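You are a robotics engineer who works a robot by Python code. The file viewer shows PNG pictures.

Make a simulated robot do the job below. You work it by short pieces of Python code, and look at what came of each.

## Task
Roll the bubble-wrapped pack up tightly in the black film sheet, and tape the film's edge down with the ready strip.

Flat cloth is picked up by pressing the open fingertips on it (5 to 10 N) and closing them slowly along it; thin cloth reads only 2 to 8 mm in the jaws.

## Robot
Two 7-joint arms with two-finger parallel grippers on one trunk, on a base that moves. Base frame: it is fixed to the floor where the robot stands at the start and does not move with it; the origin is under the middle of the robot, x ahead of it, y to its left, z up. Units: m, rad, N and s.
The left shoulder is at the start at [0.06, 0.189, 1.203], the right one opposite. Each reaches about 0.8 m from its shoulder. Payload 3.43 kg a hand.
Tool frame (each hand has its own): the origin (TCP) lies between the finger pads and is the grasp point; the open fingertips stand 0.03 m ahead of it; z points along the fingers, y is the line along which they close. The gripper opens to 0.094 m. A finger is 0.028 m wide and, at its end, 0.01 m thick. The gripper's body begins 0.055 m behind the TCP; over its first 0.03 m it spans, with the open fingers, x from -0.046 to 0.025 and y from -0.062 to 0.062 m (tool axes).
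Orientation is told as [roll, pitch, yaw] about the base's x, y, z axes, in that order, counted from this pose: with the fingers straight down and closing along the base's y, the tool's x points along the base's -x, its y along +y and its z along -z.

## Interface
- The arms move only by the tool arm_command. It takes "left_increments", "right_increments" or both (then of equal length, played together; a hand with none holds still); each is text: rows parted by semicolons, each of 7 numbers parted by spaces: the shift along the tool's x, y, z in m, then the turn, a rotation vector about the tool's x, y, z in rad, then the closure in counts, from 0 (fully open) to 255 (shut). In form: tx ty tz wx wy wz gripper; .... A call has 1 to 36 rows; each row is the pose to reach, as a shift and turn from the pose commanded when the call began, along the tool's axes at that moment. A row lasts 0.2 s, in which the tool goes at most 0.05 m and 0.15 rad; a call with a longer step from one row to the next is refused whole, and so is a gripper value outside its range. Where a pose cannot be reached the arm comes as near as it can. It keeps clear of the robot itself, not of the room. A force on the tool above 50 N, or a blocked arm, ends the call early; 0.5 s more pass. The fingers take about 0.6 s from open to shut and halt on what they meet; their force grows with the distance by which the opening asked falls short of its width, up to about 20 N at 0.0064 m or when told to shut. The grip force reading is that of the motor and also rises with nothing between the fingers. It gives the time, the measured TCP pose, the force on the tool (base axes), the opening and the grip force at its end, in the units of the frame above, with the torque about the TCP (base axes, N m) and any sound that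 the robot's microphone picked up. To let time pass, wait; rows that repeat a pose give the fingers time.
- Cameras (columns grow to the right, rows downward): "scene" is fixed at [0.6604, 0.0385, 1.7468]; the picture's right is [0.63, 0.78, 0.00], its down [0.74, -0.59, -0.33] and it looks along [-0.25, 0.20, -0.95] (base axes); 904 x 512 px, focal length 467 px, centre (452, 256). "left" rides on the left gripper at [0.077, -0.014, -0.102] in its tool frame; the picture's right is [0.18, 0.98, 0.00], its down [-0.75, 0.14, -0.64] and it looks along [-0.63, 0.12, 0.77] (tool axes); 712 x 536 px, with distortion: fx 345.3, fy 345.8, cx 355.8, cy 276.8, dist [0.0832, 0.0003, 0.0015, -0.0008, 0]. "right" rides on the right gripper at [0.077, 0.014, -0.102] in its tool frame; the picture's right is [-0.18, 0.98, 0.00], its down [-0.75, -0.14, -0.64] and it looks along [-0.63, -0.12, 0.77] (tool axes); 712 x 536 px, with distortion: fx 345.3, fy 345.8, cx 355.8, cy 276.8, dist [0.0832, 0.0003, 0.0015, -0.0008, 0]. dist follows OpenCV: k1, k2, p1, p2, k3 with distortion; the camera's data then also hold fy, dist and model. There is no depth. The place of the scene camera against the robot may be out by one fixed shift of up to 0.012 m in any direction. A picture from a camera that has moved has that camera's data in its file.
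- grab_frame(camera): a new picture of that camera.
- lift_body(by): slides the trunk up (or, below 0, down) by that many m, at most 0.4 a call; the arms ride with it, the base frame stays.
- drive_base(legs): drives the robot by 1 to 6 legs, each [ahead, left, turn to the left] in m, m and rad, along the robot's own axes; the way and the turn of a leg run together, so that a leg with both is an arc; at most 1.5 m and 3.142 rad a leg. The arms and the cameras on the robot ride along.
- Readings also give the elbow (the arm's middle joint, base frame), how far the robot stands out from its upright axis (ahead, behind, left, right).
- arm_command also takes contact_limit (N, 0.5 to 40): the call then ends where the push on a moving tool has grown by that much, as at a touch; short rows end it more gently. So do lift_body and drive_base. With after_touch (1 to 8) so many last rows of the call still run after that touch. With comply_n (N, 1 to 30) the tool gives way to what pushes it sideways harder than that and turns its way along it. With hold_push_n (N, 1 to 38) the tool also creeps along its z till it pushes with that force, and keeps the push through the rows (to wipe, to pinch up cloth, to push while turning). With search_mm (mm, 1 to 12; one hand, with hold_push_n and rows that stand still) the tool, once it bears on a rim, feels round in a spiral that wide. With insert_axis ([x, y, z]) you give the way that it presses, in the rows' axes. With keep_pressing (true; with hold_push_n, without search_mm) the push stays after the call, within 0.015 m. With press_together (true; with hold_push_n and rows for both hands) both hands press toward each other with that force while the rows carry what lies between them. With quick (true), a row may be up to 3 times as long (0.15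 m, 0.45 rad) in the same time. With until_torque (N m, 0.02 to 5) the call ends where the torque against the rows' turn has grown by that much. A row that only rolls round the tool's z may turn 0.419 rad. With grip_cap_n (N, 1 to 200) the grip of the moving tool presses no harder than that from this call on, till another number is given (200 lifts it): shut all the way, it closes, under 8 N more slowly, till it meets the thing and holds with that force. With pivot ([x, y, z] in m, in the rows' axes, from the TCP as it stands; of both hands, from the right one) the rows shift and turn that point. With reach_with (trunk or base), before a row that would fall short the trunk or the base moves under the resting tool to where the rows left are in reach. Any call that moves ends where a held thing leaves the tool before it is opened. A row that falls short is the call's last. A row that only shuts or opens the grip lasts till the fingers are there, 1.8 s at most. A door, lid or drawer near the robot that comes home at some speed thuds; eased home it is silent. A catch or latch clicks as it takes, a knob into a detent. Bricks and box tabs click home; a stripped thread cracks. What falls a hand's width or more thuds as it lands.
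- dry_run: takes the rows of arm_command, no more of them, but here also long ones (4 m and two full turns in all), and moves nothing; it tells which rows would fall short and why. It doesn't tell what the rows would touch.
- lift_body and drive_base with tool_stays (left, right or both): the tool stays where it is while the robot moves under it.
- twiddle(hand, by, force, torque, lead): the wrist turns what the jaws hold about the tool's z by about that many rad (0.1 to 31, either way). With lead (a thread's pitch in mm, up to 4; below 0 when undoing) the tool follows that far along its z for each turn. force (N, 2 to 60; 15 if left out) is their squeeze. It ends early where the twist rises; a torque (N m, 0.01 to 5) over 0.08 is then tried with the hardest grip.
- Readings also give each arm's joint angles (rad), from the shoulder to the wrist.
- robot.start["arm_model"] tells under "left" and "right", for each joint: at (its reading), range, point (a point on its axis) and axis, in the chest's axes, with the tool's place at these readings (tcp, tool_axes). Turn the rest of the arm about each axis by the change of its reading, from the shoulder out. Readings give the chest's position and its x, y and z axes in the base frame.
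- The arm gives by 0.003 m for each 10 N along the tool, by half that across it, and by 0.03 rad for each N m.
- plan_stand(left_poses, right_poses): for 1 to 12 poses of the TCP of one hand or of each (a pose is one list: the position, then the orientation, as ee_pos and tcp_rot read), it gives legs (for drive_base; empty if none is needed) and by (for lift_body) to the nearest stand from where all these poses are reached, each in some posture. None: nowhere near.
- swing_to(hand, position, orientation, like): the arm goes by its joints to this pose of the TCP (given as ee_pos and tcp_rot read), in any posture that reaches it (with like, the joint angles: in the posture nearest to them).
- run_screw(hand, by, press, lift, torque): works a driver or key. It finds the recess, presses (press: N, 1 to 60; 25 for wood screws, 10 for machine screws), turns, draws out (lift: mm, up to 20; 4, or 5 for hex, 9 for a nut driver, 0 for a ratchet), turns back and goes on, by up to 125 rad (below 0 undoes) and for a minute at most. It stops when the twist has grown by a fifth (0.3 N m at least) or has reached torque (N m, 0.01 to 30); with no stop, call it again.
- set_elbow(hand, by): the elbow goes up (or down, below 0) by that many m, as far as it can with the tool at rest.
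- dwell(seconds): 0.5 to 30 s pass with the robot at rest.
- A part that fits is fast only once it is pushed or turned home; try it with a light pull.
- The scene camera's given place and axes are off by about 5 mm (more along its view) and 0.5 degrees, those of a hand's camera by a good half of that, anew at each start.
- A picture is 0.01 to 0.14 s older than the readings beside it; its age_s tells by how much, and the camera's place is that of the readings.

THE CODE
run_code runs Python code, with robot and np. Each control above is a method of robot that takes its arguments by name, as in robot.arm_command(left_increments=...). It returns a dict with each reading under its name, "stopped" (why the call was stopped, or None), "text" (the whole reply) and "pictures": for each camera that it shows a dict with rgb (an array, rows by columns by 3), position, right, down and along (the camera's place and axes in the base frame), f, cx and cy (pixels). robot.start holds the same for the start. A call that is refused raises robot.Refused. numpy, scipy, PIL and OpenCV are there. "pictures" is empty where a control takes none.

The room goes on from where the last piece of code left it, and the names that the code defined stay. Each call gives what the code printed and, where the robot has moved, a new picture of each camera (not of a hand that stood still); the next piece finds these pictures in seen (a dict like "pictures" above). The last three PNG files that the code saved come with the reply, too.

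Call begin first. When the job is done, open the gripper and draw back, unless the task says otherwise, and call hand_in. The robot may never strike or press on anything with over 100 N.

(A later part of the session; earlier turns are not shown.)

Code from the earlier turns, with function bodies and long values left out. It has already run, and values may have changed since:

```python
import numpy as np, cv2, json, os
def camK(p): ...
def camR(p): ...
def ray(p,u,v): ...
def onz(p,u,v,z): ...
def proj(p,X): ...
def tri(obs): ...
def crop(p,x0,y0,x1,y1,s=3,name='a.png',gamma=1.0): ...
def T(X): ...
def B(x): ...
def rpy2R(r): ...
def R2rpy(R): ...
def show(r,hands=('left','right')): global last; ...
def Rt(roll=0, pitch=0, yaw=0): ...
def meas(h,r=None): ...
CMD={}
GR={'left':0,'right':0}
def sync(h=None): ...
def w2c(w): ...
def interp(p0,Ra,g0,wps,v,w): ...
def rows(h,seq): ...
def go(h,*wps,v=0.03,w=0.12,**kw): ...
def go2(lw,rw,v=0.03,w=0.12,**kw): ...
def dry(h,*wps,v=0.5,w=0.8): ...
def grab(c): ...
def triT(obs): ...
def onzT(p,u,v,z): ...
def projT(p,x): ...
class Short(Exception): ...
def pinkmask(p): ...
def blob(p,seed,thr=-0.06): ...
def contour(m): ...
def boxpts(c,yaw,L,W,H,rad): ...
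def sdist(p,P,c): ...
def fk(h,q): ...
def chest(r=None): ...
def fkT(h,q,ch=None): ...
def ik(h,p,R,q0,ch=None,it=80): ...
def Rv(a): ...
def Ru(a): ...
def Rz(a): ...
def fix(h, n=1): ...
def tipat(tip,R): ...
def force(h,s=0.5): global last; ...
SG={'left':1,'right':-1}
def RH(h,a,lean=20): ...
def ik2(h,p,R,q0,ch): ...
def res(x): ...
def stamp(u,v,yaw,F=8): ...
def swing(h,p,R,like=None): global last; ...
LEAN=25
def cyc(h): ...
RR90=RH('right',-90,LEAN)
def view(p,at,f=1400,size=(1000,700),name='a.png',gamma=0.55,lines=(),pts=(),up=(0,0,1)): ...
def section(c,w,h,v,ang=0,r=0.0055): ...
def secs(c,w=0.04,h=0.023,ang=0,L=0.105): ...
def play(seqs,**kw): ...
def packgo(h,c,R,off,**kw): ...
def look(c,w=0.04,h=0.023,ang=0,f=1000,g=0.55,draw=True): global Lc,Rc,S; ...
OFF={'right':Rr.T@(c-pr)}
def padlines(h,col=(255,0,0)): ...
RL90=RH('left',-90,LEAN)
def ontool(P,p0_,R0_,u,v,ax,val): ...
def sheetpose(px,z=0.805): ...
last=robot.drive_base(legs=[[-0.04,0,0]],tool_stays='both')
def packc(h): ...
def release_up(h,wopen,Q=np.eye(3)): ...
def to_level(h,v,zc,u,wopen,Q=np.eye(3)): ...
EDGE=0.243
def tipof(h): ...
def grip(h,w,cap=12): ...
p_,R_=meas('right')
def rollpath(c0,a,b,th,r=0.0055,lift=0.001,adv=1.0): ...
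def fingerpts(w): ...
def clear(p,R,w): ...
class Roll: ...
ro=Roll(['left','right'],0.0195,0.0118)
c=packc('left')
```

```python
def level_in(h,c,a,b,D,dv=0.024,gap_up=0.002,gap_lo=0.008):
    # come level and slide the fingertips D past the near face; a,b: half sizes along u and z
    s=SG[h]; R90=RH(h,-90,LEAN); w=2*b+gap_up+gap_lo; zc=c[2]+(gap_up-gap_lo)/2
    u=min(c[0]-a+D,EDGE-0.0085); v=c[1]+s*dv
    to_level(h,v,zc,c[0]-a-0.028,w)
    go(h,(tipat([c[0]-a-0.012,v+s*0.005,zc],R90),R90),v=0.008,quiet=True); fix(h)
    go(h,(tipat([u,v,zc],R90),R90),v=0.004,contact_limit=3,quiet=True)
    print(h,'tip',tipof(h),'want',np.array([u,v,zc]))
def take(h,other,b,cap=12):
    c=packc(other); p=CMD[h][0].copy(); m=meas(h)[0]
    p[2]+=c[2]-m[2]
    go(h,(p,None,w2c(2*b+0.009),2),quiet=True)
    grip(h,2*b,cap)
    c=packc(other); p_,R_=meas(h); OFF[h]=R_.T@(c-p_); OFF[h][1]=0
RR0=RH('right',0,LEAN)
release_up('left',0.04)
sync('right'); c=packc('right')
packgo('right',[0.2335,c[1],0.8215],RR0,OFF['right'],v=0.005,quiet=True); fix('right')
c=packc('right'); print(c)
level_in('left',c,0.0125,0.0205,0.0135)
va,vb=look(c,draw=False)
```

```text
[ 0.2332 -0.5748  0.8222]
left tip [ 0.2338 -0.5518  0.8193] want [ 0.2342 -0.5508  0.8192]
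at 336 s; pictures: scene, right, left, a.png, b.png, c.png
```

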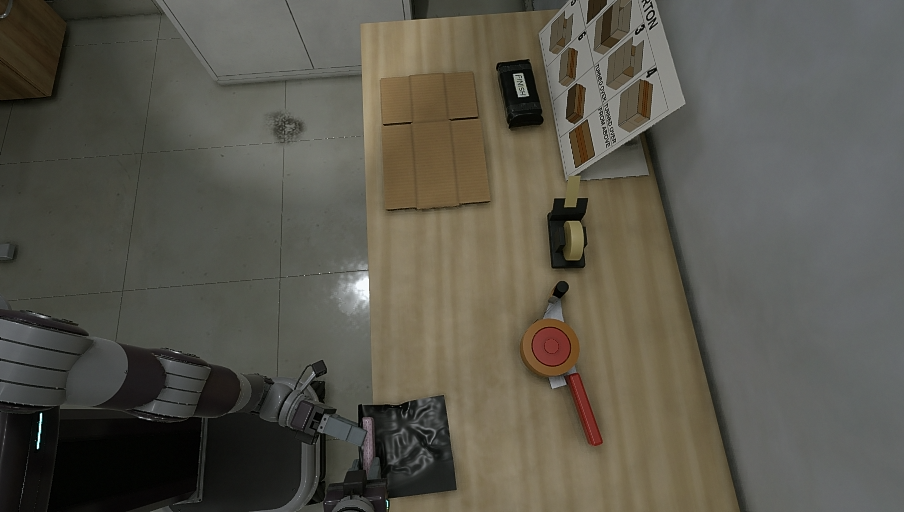

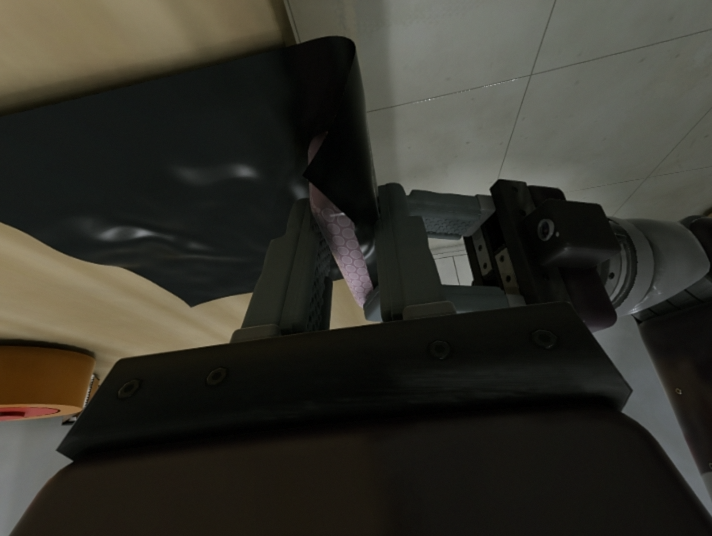

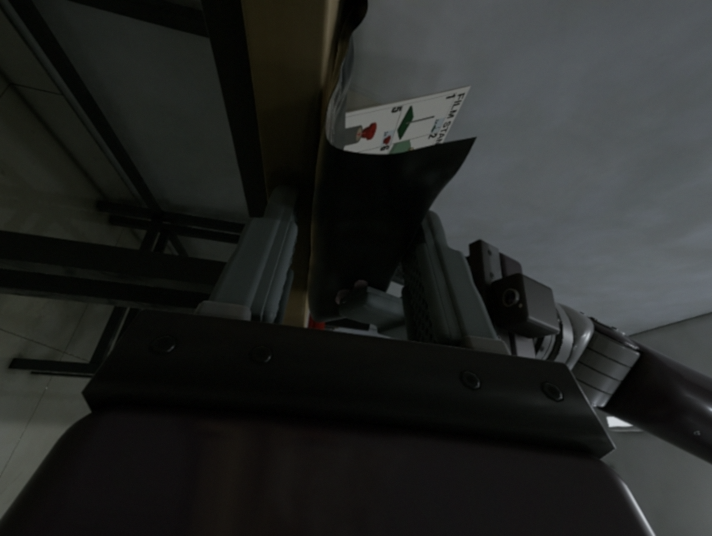

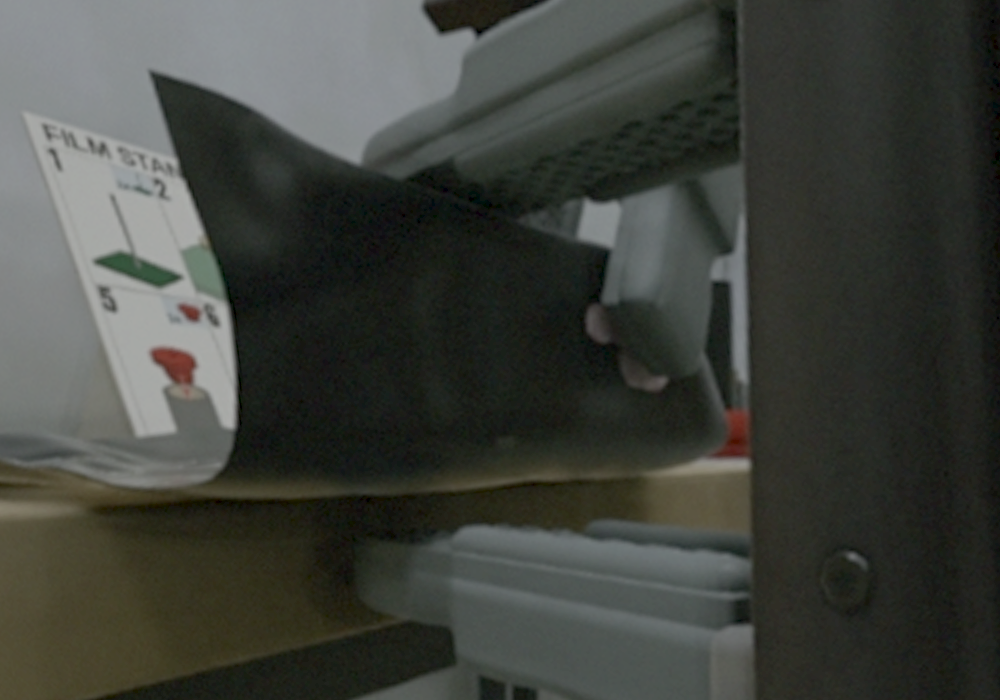

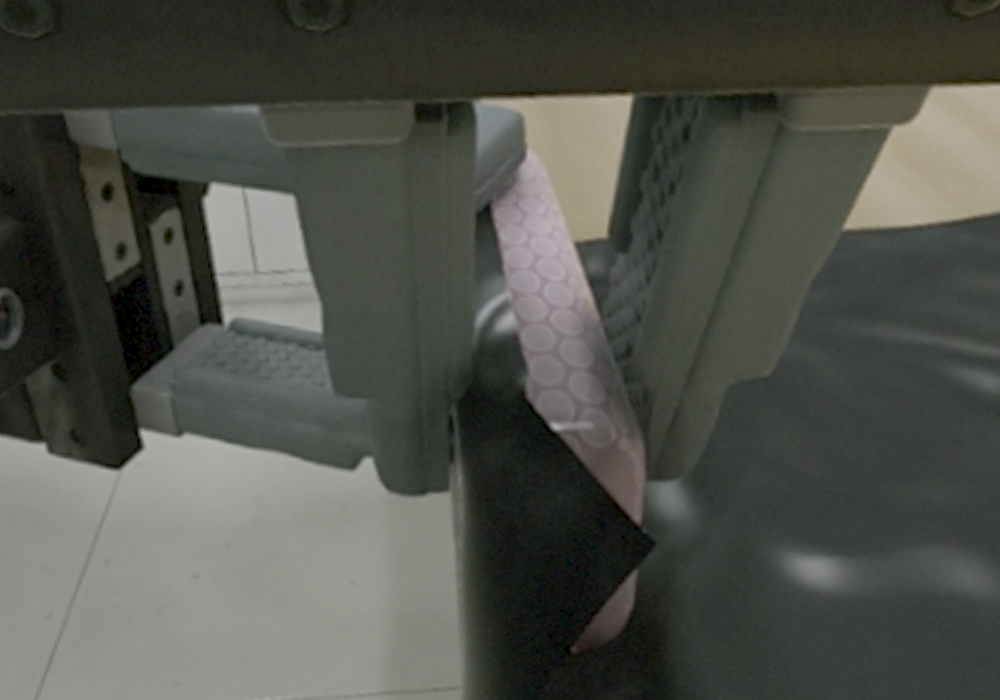

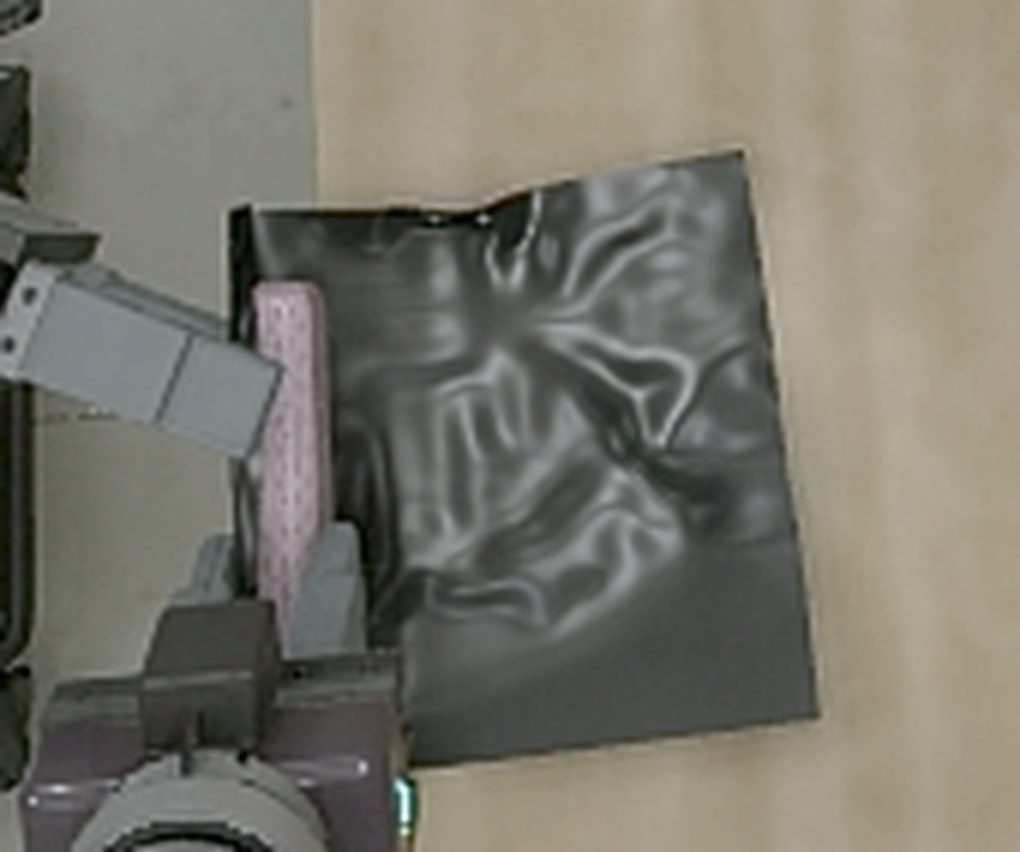

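```python
take('left','right',0.0205)
show(last,['right'])
release_up('right',0.04)
c=packc('left'); print(c)
level_in('right',c,0.0125,0.0205,0.0135)
va,vb=look(c,draw=False)
```

```text
t=341.0 stop=None
 left T=[ 0.2079 -0.5397  0.8202] z=[ 0.91 -0.42  0.  ] F=[-0.1 -0.7  1.3] w=0.0424 gf=11.2
t=341.0 stop=None
 right T=[ 0.2332 -0.6114  0.8533] z=[ 0.    0.42 -0.91] F=[-0.1  0.3 -2.4] w=0.0250 gf=10.8
[ 0.233  -0.5765  0.8196]
right tip [ 0.2329 -0.6006  0.818 ] want [ 0.234  -0.6005  0.8166]
at 353 s; pictures: scene, right, left, a.png, b.png, c.png
```

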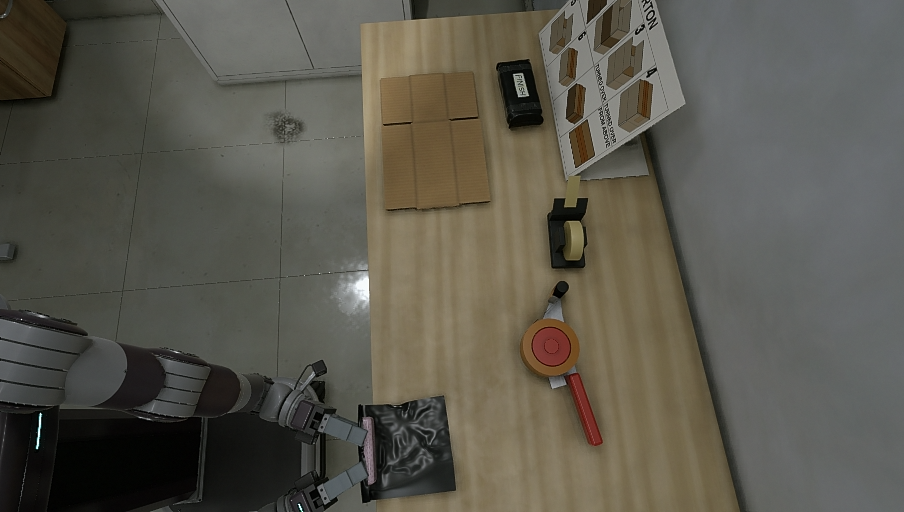

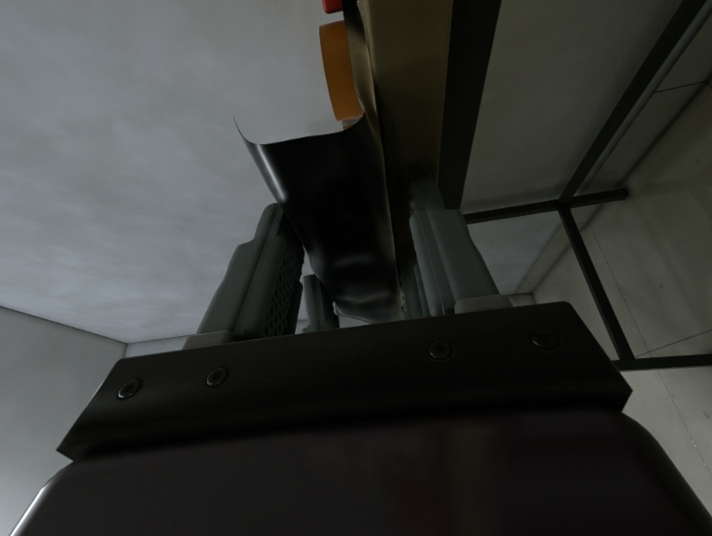

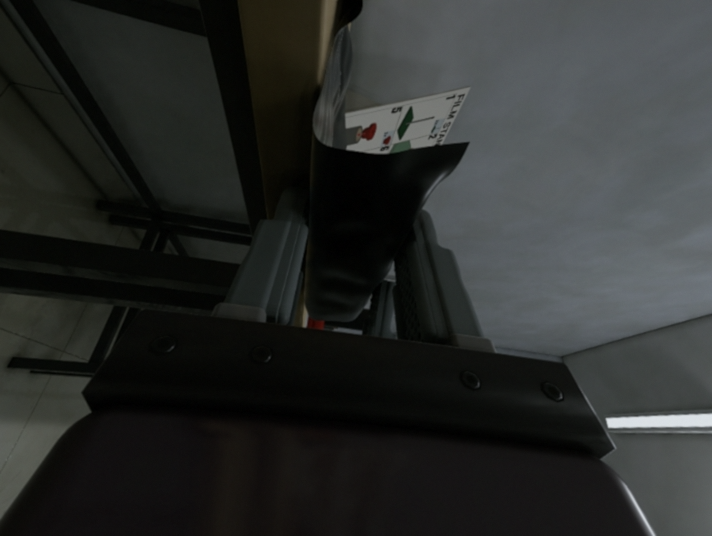

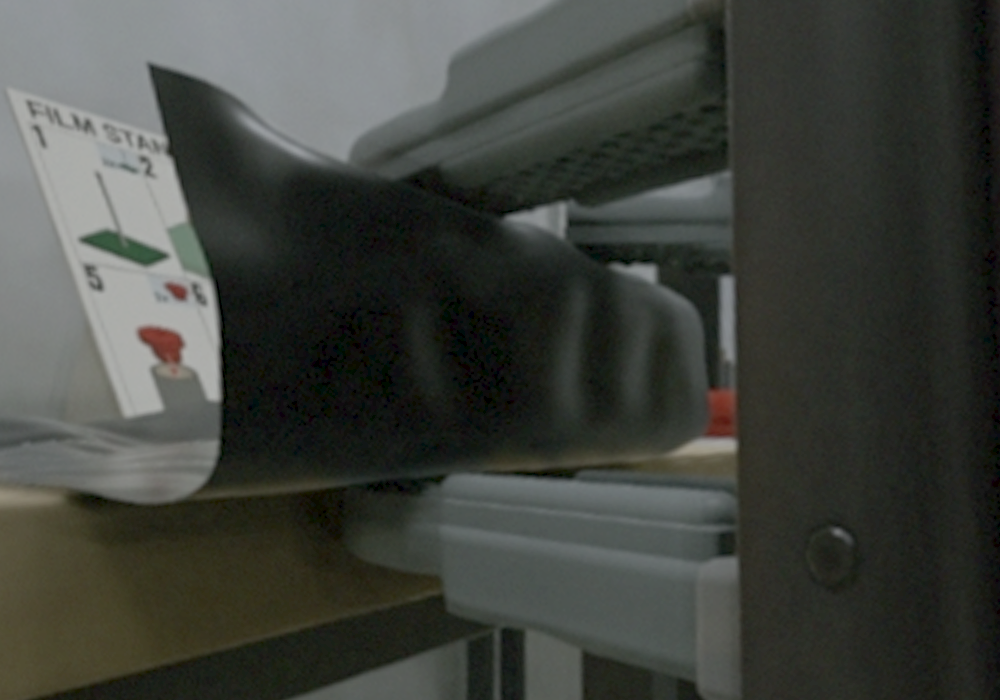

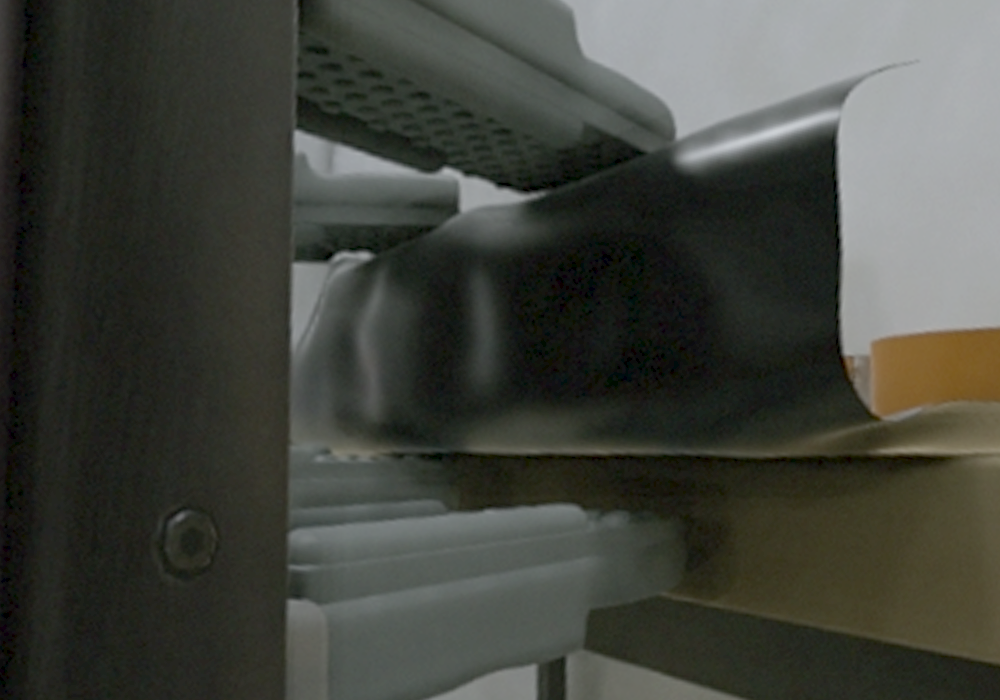

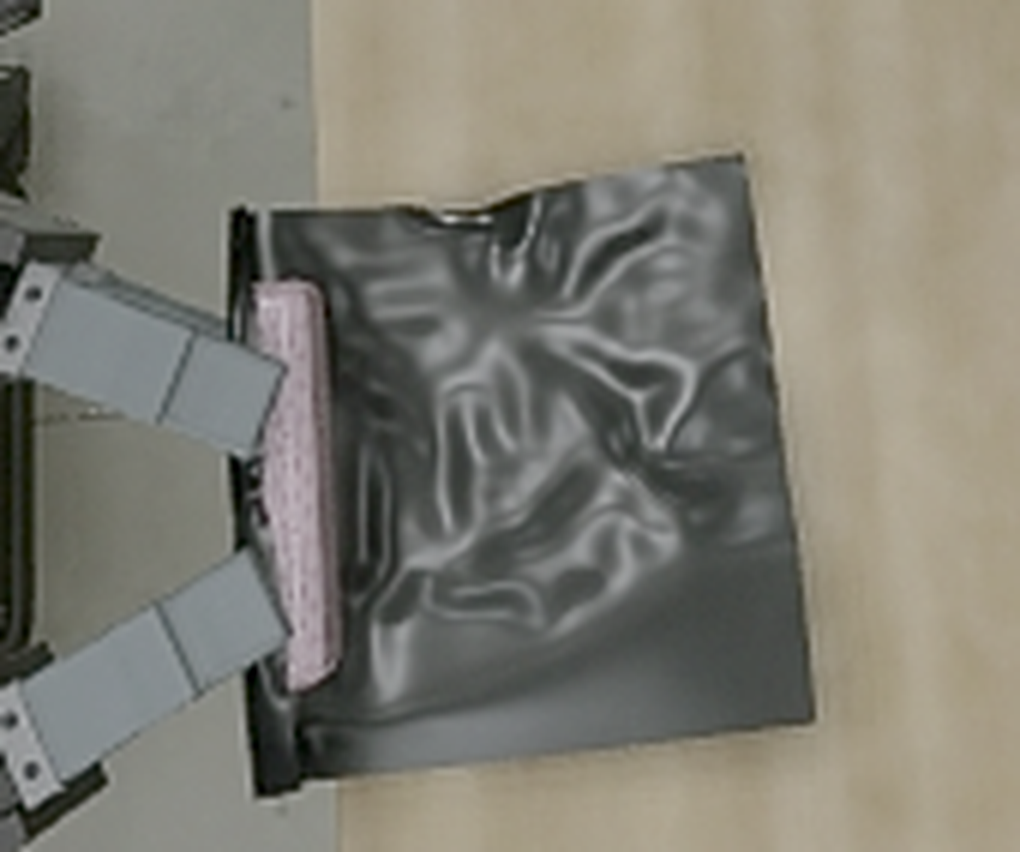

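```python
take('right','left',0.0205)
class Roll2(Roll):
    # as Roll, with an extra lift and inward shift that keep the lower finger off the table's edge
    def __init__(s,hands,a,b,push=0.008,hump=0.002,**kw):
        super().__init__(hands,a,b,**kw); s.push=push; s.hump=hump
    def pose(s,h,th,d=(0,0,0)):
        t=np.radians(th)
        e=np.array([s.push*np.clip((th-10)/50,0,1),0,s.hump*np.sin(2*t)*np.cos(t)*1.3])
        return super().pose(h,th,np.array(d)+e)
ro=Roll2(['left','right'],0.012,0.0205,push=0.006); ro.check(0.0424)
ro.to(50)
c=packc('left'); va,vb=look(c,draw=False)
```

```text
t=355.7 stop=None
 right T=[ 0.2068 -0.6153  0.8195] z=[0.91 0.42 0.01] F=[-1.1 -0.9  5.9] w=0.0421 gf=11.6
{0: np.float64(0.0026), 10: np.float64(0.0027), 20: np.float64(0.002), 30: np.float64(0.0026), 40: np.float64(0.0032), 50: np.float64(0.0035), 60: np.float64(0.0038), 70: np.float64(0.0042), 80: np.float64(0.0049), 90: np.float64(0.0056)}
  >> heard: thud |  | stopped in row 3 (left hand): the held thing left the tool; the commanded pose is now the measured one
t=356.6 stop=stopped in row 3 (left hand): the held thing left the tool; the commanded pose is now the measured one
 left T=[ 0.2078 -0.5385  0.825 ] z=[ 0.9  -0.43 -0.04] F=[-1.2 -0.3 -0.3] w=0.0313 gf=0.5
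 right T=[ 0.2071 -0.6145  0.8222] z=[ 0.91  0.42 -0.04] F=[ 0.2 -0.6 -0.9] w=0.0268 gf=0.2
Traceback (most recent call last):
  File "code52", line 27, in to
    r=play({h:[(*s.pose(h,t,np.array(d)*(i+1)/n),GR[h]) for i,t in enumerate(ths)] for h in s.h},**kw); s.th=th
  File "code35", line 27, in play
    with contextlib.redirect_stdout(buf): return _p2(seqs,**kw)
                                                 ~~~^^^^^^^^^^^
  File "code30", line 8, in play
    return _play(seqs,**kw)
  File "code7", line 22, in play
    if bad or (r['stopped'] and 'contact_limit' not in kw): raise Short(str(r['stopped']))
                                                            ^^^^^^^^^^^^^^^^^^^^^^^^^^^^^^
Short: stopped in row 3 (left hand): the held thing left the tool; the commanded pose is now the measured one
at 357 s; pictures: scene, right, left
```

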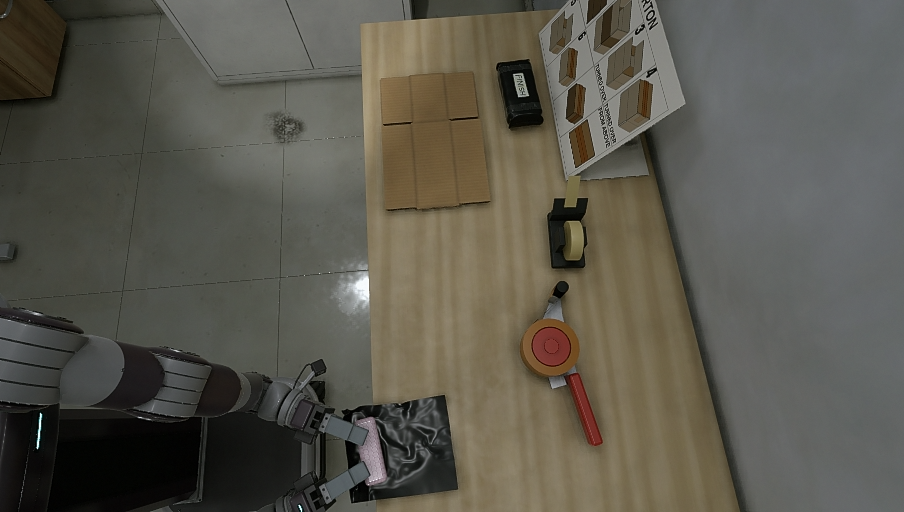

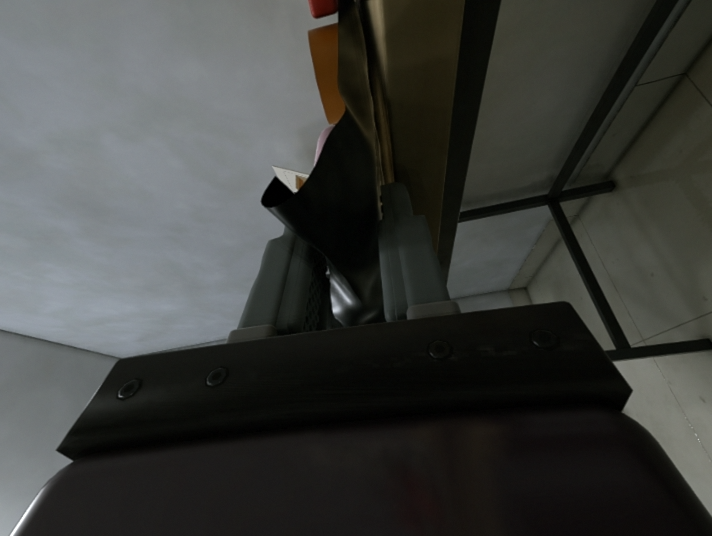

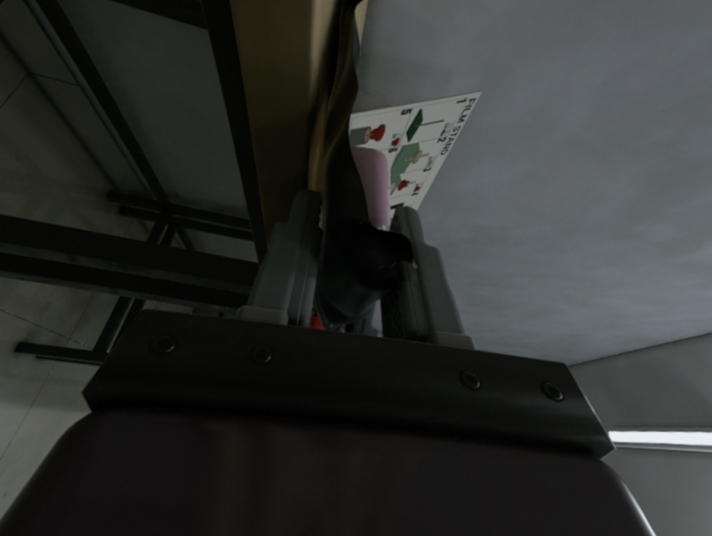

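```python
GR['left']=w2c(last['left_gripper_width']); GR['right']=w2c(last['right_gripper_width'])
print(last['text'])
va,vb=look(np.array([0.235,-0.576,0.818]),draw=False,g=0.45)
```

```text
time_s: 356.6
left_ee_pos: [0.5624, -0.1298, 0.825]
left_tcp_rot: [1.53, -0.022, -1.034]
left_wrist_force: [-0.4, -1.2, -0.3]
left_moment: [-0.01, -0.01, 0.01]
left_gripper_width: 0.0313
left_finger_force: 0.5
left_joint angles: [-0.314, 1.808, 0.623, 0.82, -0.124, -1.639, -1.562]
left_elbow: [0.3823, -0.2402, 1.1057]
right_ee_pos: [0.625, -0.173, 0.8222]
right_tcp_rot: [-1.528, -0.019, 2.98]
right_wrist_force: [0.6, -0.2, -0.9]
right_moment: [0.0, 0.03, 0.0]
right_gripper_width: 0.0268
right_finger_force: 0.2
right_joint angles: [-0.241, 1.813, 0.639, 0.806, -0.197, -1.644, -1.578]
right_elbow: [0.5902, -0.3776, 1.1061]
left joints allow a turn about the tool's z of: [1.396, -4.538]
right joints allow a turn about the tool's z of: [4.538, -1.396]
trunk travel left (down, up): [-0.859, 0.131]
robot x, y, heading: [0.3214, -0.5397, 0.975]
stands out: [0.505, 0.256, 0.271, 0.268]
chest position: [0.3214, -0.5342, 1.287]
chest axes: [[0.5624, 0.8269, -0.0016], [-0.8269, 0.5624, 0.0], [0.0009, 0.0013, 1.0]]
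heard: thud
stops so far: 1, the hardest at 63 N
stopped in row 3 (left hand): the held thing left the tool; the commanded pose is now the measured one
at 357 s; pictures: a.png, b.png, c.png
```

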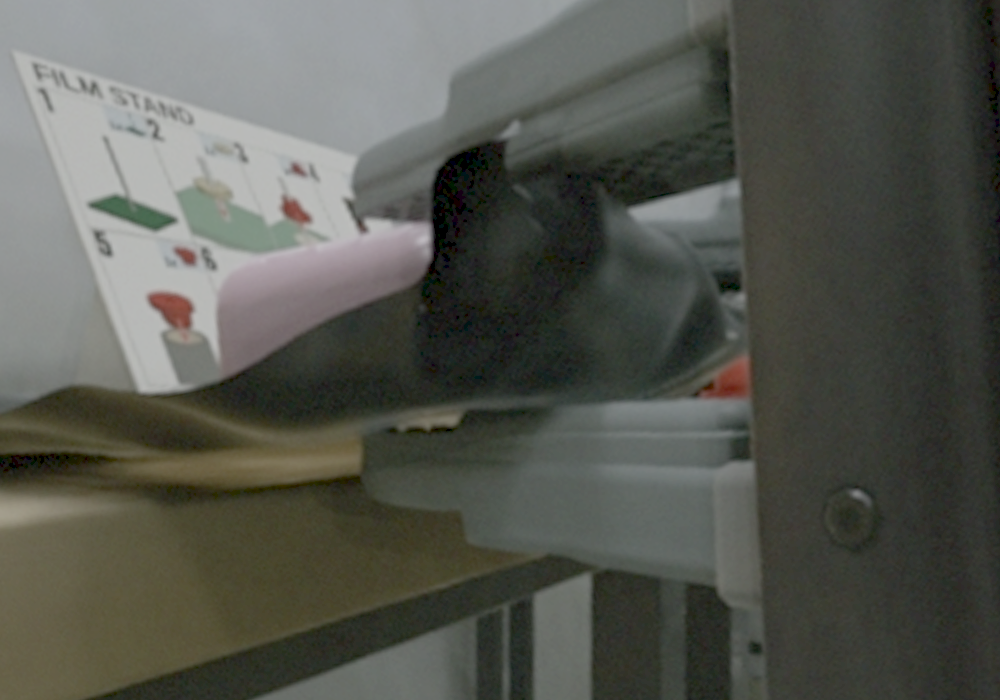

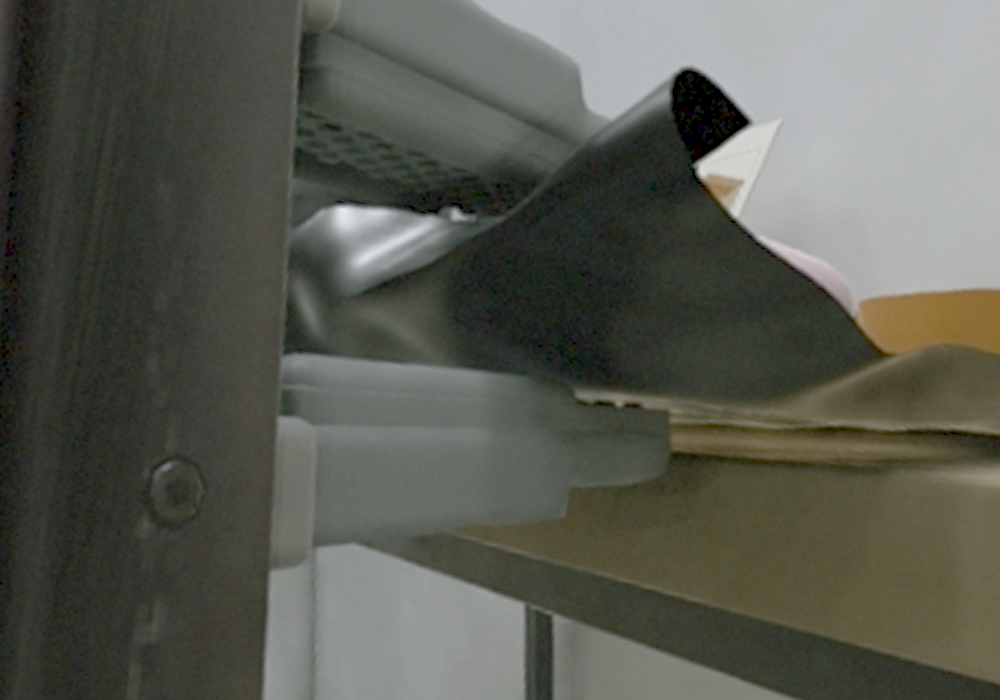

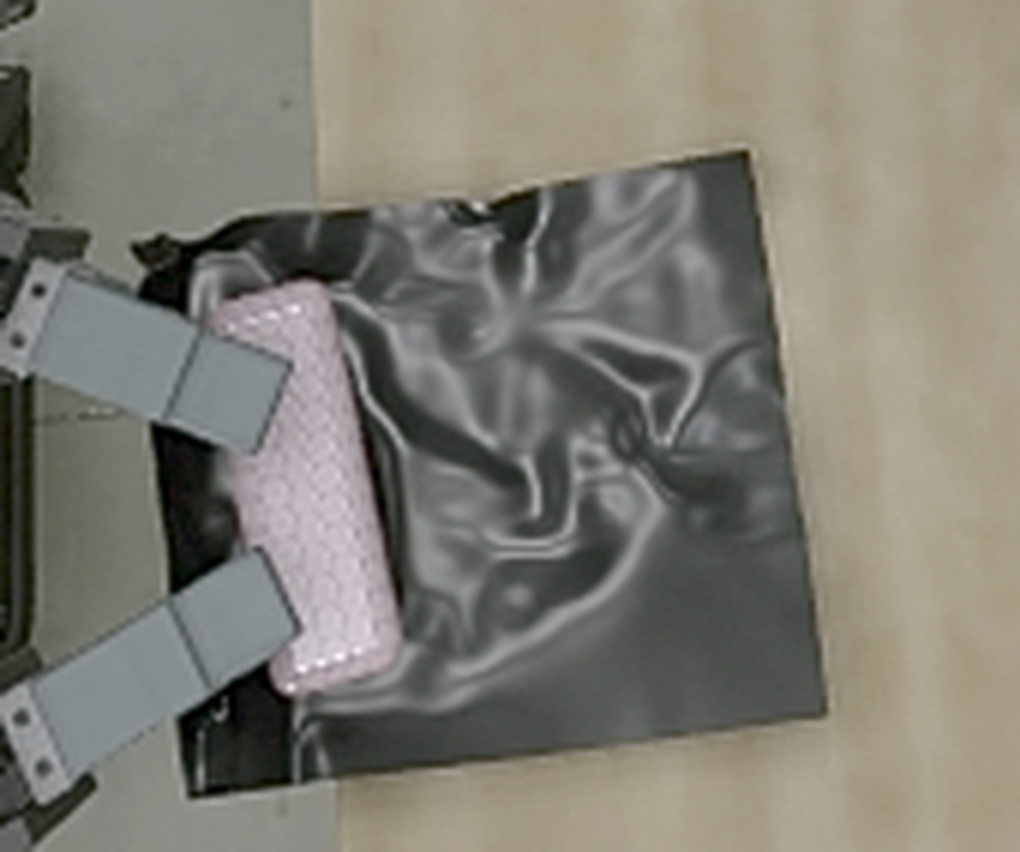

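```python
sync()
zl=tipof('left')[2]; print(tipof('left'),tipof('right'))
# left: lower pad stays where it is, upper pad comes down
go('left',(CMD['left'][0]+[0,0,-0.002],None,w2c(0.027),2),(None,None,w2c(0.015),2),(None,None,None,2),grip_cap_n=7)
go('right',(CMD['right'][0]+[0,0,-0.002],None,w2c(0.05),3),grip_cap_n=200,quiet=True)
go('right',(tipat([0.178,-0.625,0.82],RR90),RR90),v=0.01,quiet=True)
go('right',(tipat([0.175,-0.66,0.84],RR90),RR90,0),v=0.02,quiet=True)
t=tipof('left'); sync('left')
go('left',(tipat([t[0]-0.001,t[1],0.8155],RL90),RL90),v=0.002,w=0.01,contact_limit=3)
va,vb=look(np.array([0.235,-0.576,0.815]),draw=False,g=0.45)
```

```text
[ 0.2349 -0.5512  0.8238] [ 0.2343 -0.6019  0.8209]
t=358.3 stop=None
 left T=[ 0.2076 -0.5384  0.8219] z=[ 0.9  -0.43 -0.04] F=[ 0.3  0.6 -0.8] w=0.0258 gf=5.7
t=363.8 stop=None
 left T=[ 0.2066 -0.5393  0.8157] z=[ 0.9  -0.43 -0.  ] F=[ 0.3  0.2 -1.1] w=0.0258 gf=6.0
at 364 s; pictures: scene, right, left, a.png, b.png, c.png
```

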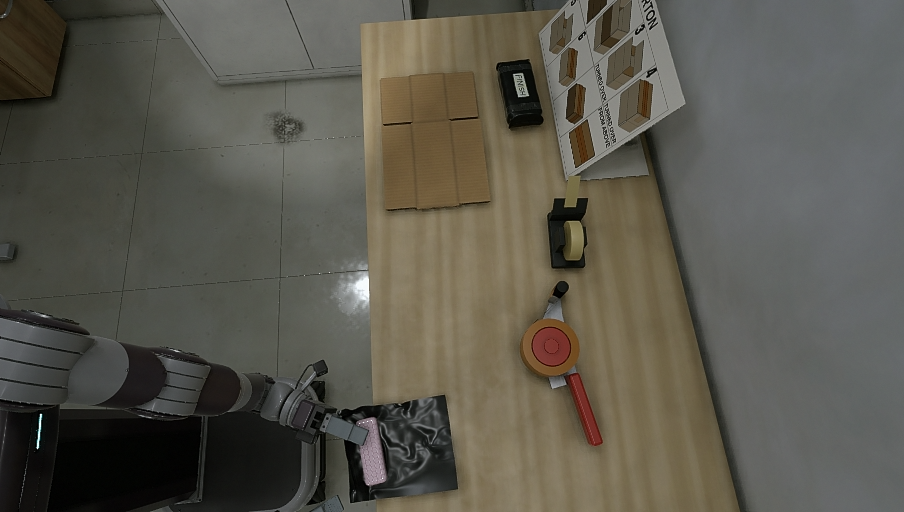

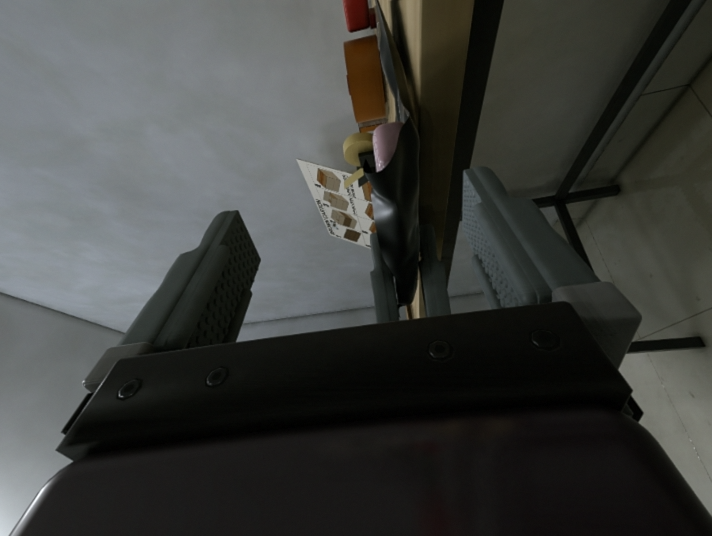

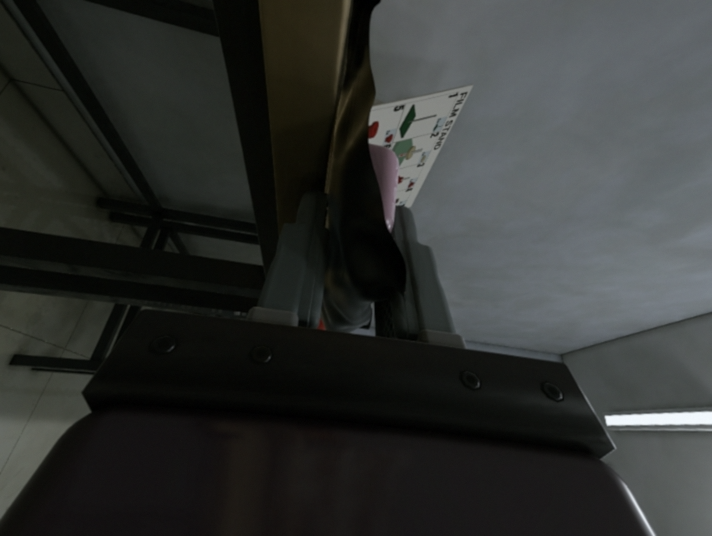

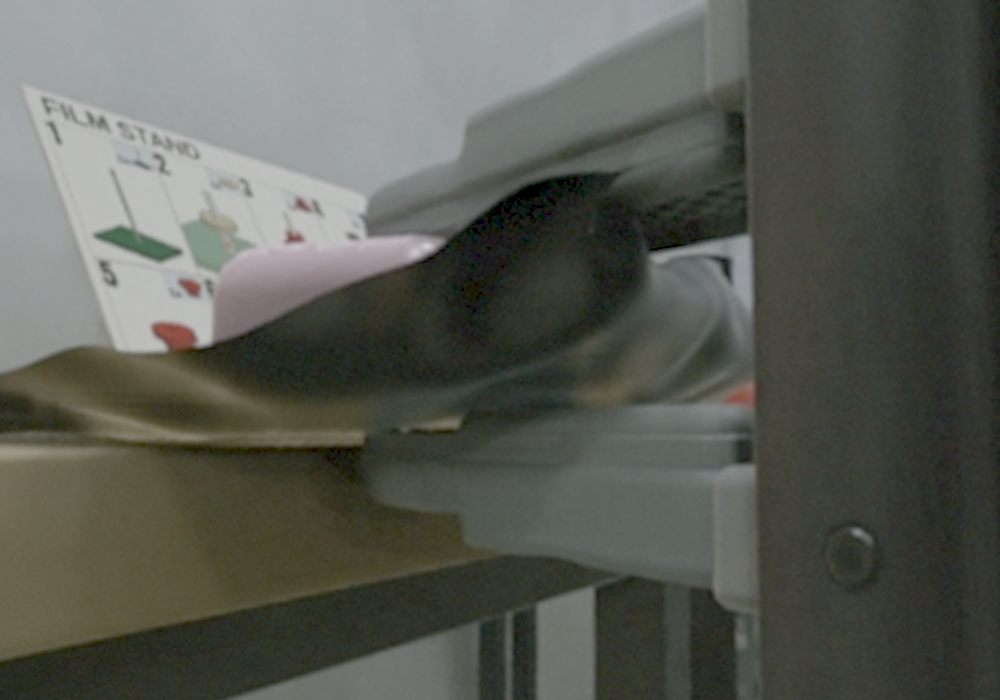

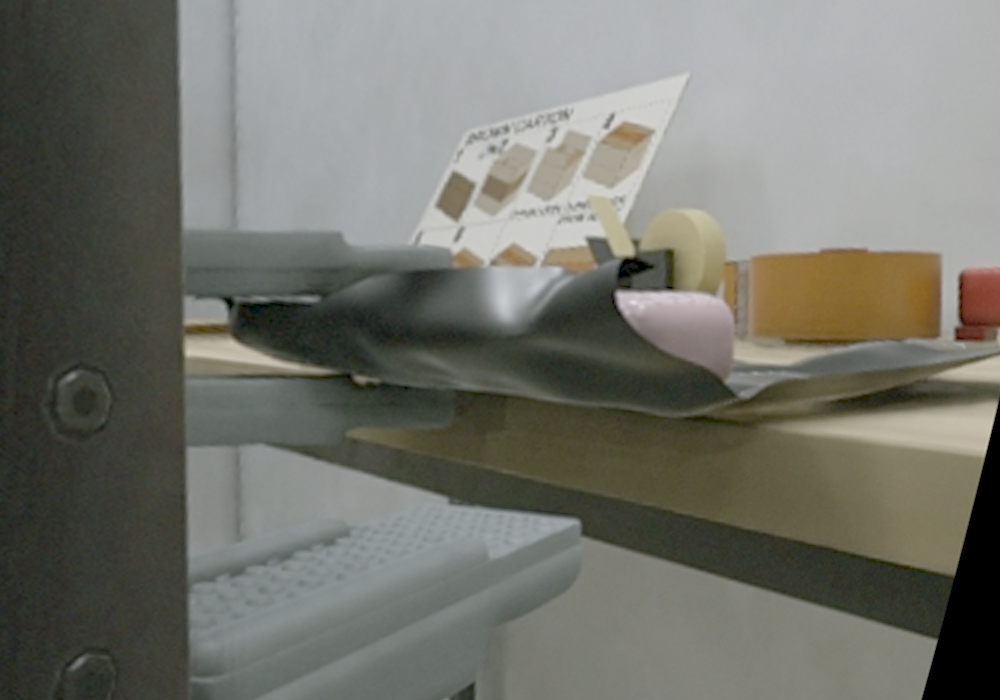

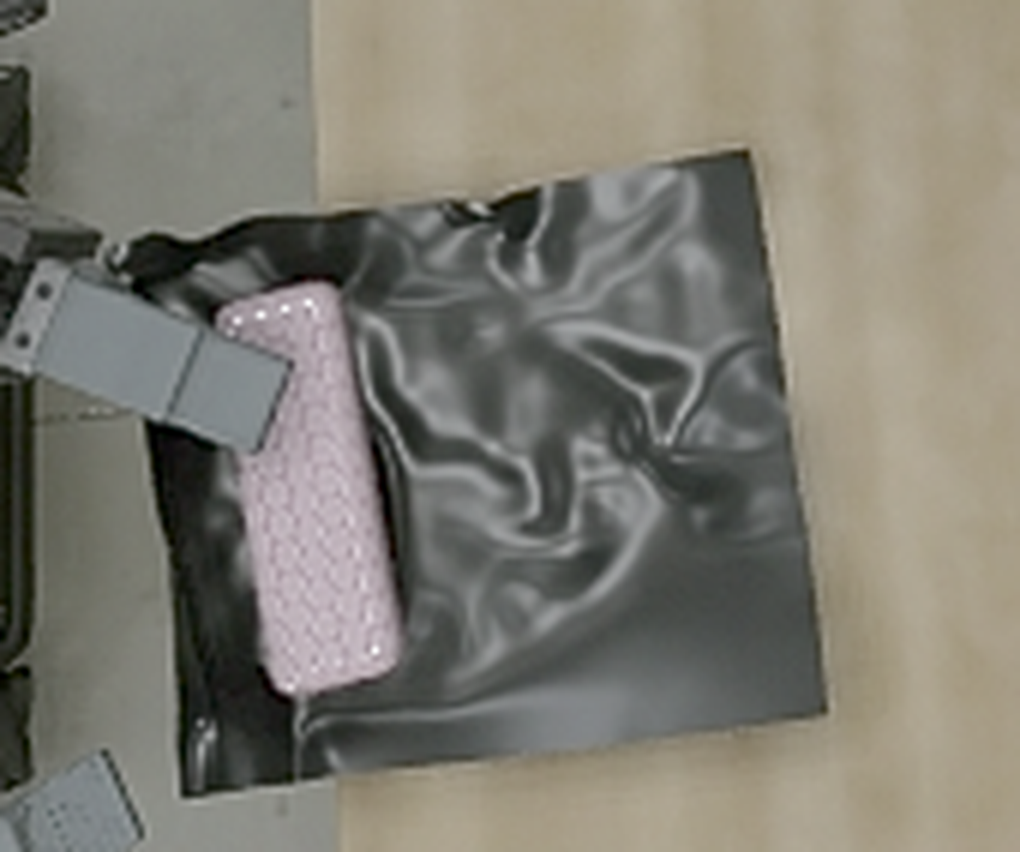

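```python
R45=RH('right',-45,LEAN); Rr0=RH('right',0,18)
go('right',(tipat([0.22,-0.66,0.90],R45),R45,255),(tipat([0.315,-0.60,0.87],Rr0),Rr0),(tipat([0.315,-0.585,0.822],Rr0),Rr0),v=0.02,w=0.1,quiet=True); fix('right')
go('right',(tipat([0.315,-0.585,0.798],Rr0),Rr0),v=0.002,contact_limit=2.5)
p=CMD['right'][0].copy()
go('right',(p+[0,0,-0.001],None,None,2),quiet=True)
t=tipof('left'); sync('left')
go('left',(tipat([t[0],t[1],0.8005+0.019],RL90),RL90,w2c(0.038),4),grip_cap_n=200)
S=grab('scene'); crop(S,320,370,490,512,6,'a.png',0.6)
go('right',(p+[0.045,0,-0.001],None),v=0.004)
S=grab('scene'); crop(S,320,370,490,512,6,'b.png',0.6)
view(grab('left'),[0.27,-0.57,0.815],f=1000,name='c.png',gamma=0.45)
```

```text
>>  | stopped in row 10 (right hand): touch
t=372.0 stop=stopped in row 10 (right hand): touch
 right T=[ 0.3147 -0.5943  0.8329] z=[-0.    0.31 -0.95] F=[-0.   0.4  0.6] w=0.0000 gf=15.7
t=374.0 stop=None
 left T=[ 0.2072 -0.5381  0.8178] z=[ 0.9  -0.43 -0.  ] F=[ 0.5 -0.  -0.9] w=0.0383 gf=0.5
DRY: right hand would fall short: row 3, 4, 5, 6, 7, 8, 9, 10, 11, 12 (row 3: the arm is stretched; short by 0.003 m and 0.0 rad; the last pose is in reach with the trunk moved by -0.1 m; with reach_with the robot looks for a place from which the rows are in reach)
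Traceback (most recent call last):
  File "code59", line 10, in <module>
    go('right',(p+[0.045,0,-0.001],None),v=0.004)
    ~~^^^^^^^^^^^^^^^^^^^^^^^^^^^^^^^^^^^^^^^^^^^
  File "code5", line 47, in go
    return play({h:interp(*CMD[h],GR[h],wps,v,w)},**kw)
  File "code35", line 27, in play
    with contextlib.redirect_stdout(buf): return _p2(seqs,**kw)
                                                 ~~~^^^^^^^^^^^
  File "code30", line 7, in play
    if 'fall short' in r['text']: print('DRY:',r['text']); raise Short('dry')
                                                           ^^^^^^^^^^^^^^^^^^
Short: dry
at 374 s; pictures: scene, right, left, a.png
```

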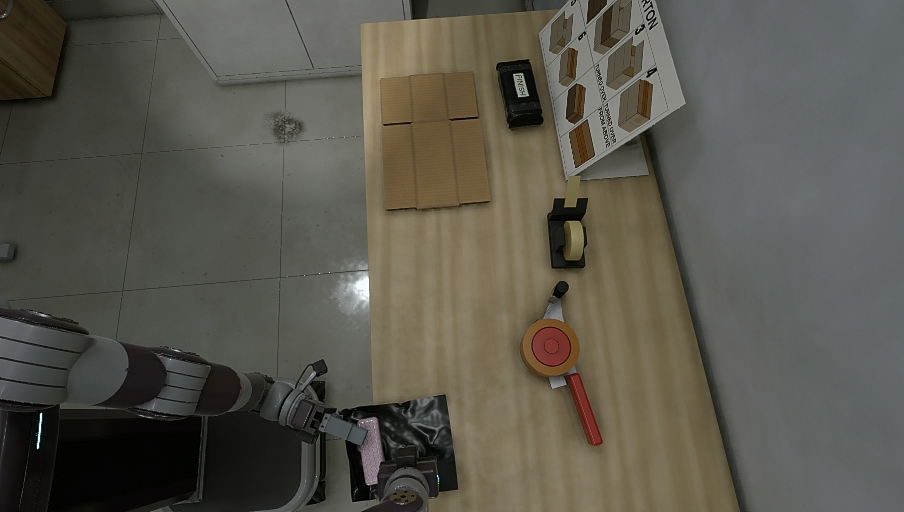

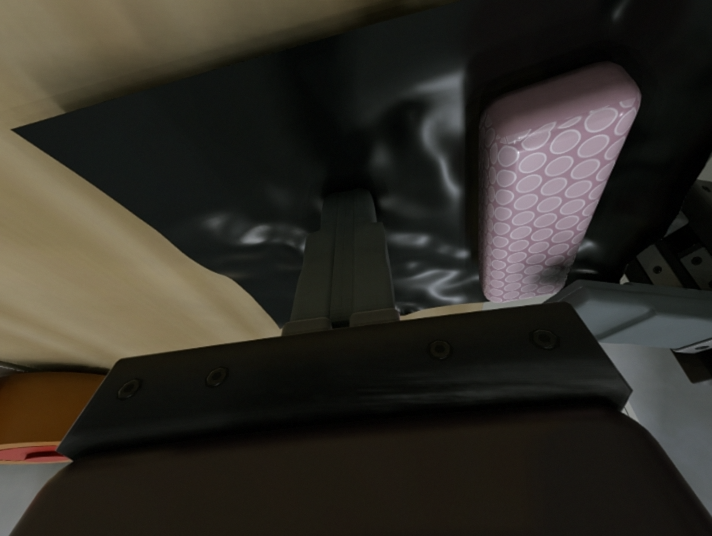

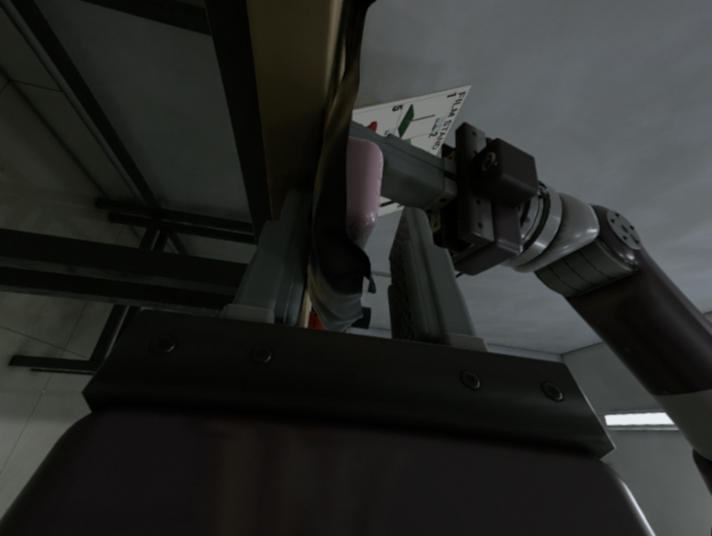

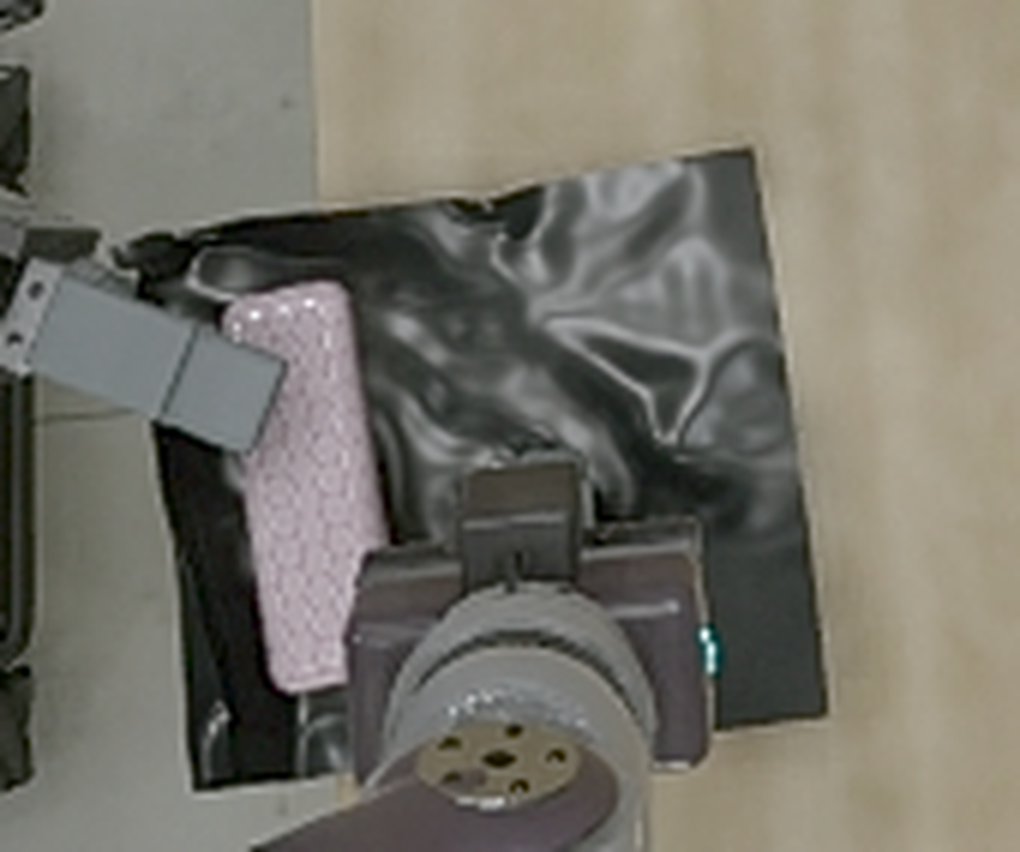

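```python
go('right',(CMD['right'][0]+[-0.002,0,0.008],None),v=0.004,quiet=True)
last=robot.lift_body(by=-0.10,tool_stays='both'); sync(); show(last); print(chest()[0])
go('right',(tipat([0.305,-0.585,0.812],Rr0),Rr0),v=0.004,quiet=True)
go('right',(tipat([0.305,-0.585,0.798],Rr0),Rr0),v=0.002,contact_limit=2.5)
p=CMD['right'][0].copy()
go('right',(p+[0,0,-0.001],None,None,2),(p+[0.045,0,-0.001],None),v=0.004)
S=grab('scene'); crop(S,320,370,490,512,6,'b.png',0.6)
view(grab('left'),[0.27,-0.57,0.815],f=1000,name='c.png',gamma=0.45)
```

```text
t=377.5 stop=None
 left T=[ 0.2065 -0.5394  0.819 ] z=[ 0.9  -0.43 -0.  ] F=[-0.3 -0.4 -1.2] w=0.0383 gf=0.0
 right T=[ 0.3128 -0.5936  0.8418] z=[ 0.    0.31 -0.95] F=[-0.  -0.1 -1.2] w=0.0000 gf=15.9
[-0.2597 -0.5665  1.1868]
  >>  | stopped in row 5 (right hand): touch
t=379.7 stop=stopped in row 5 (right hand): touch
 right T=[ 0.3049 -0.5947  0.8334] z=[ 0.    0.31 -0.95] F=[ 0.8 -0.5  0.5] w=0.0000 gf=16.0
t=383.0 stop=None
 right T=[ 0.3499 -0.5953  0.8328] z=[ 0.    0.31 -0.95] F=[-0.   0.6  3.4] w=0.0000 gf=16.2
at 383 s; pictures: scene, right, b.png, c.png
```

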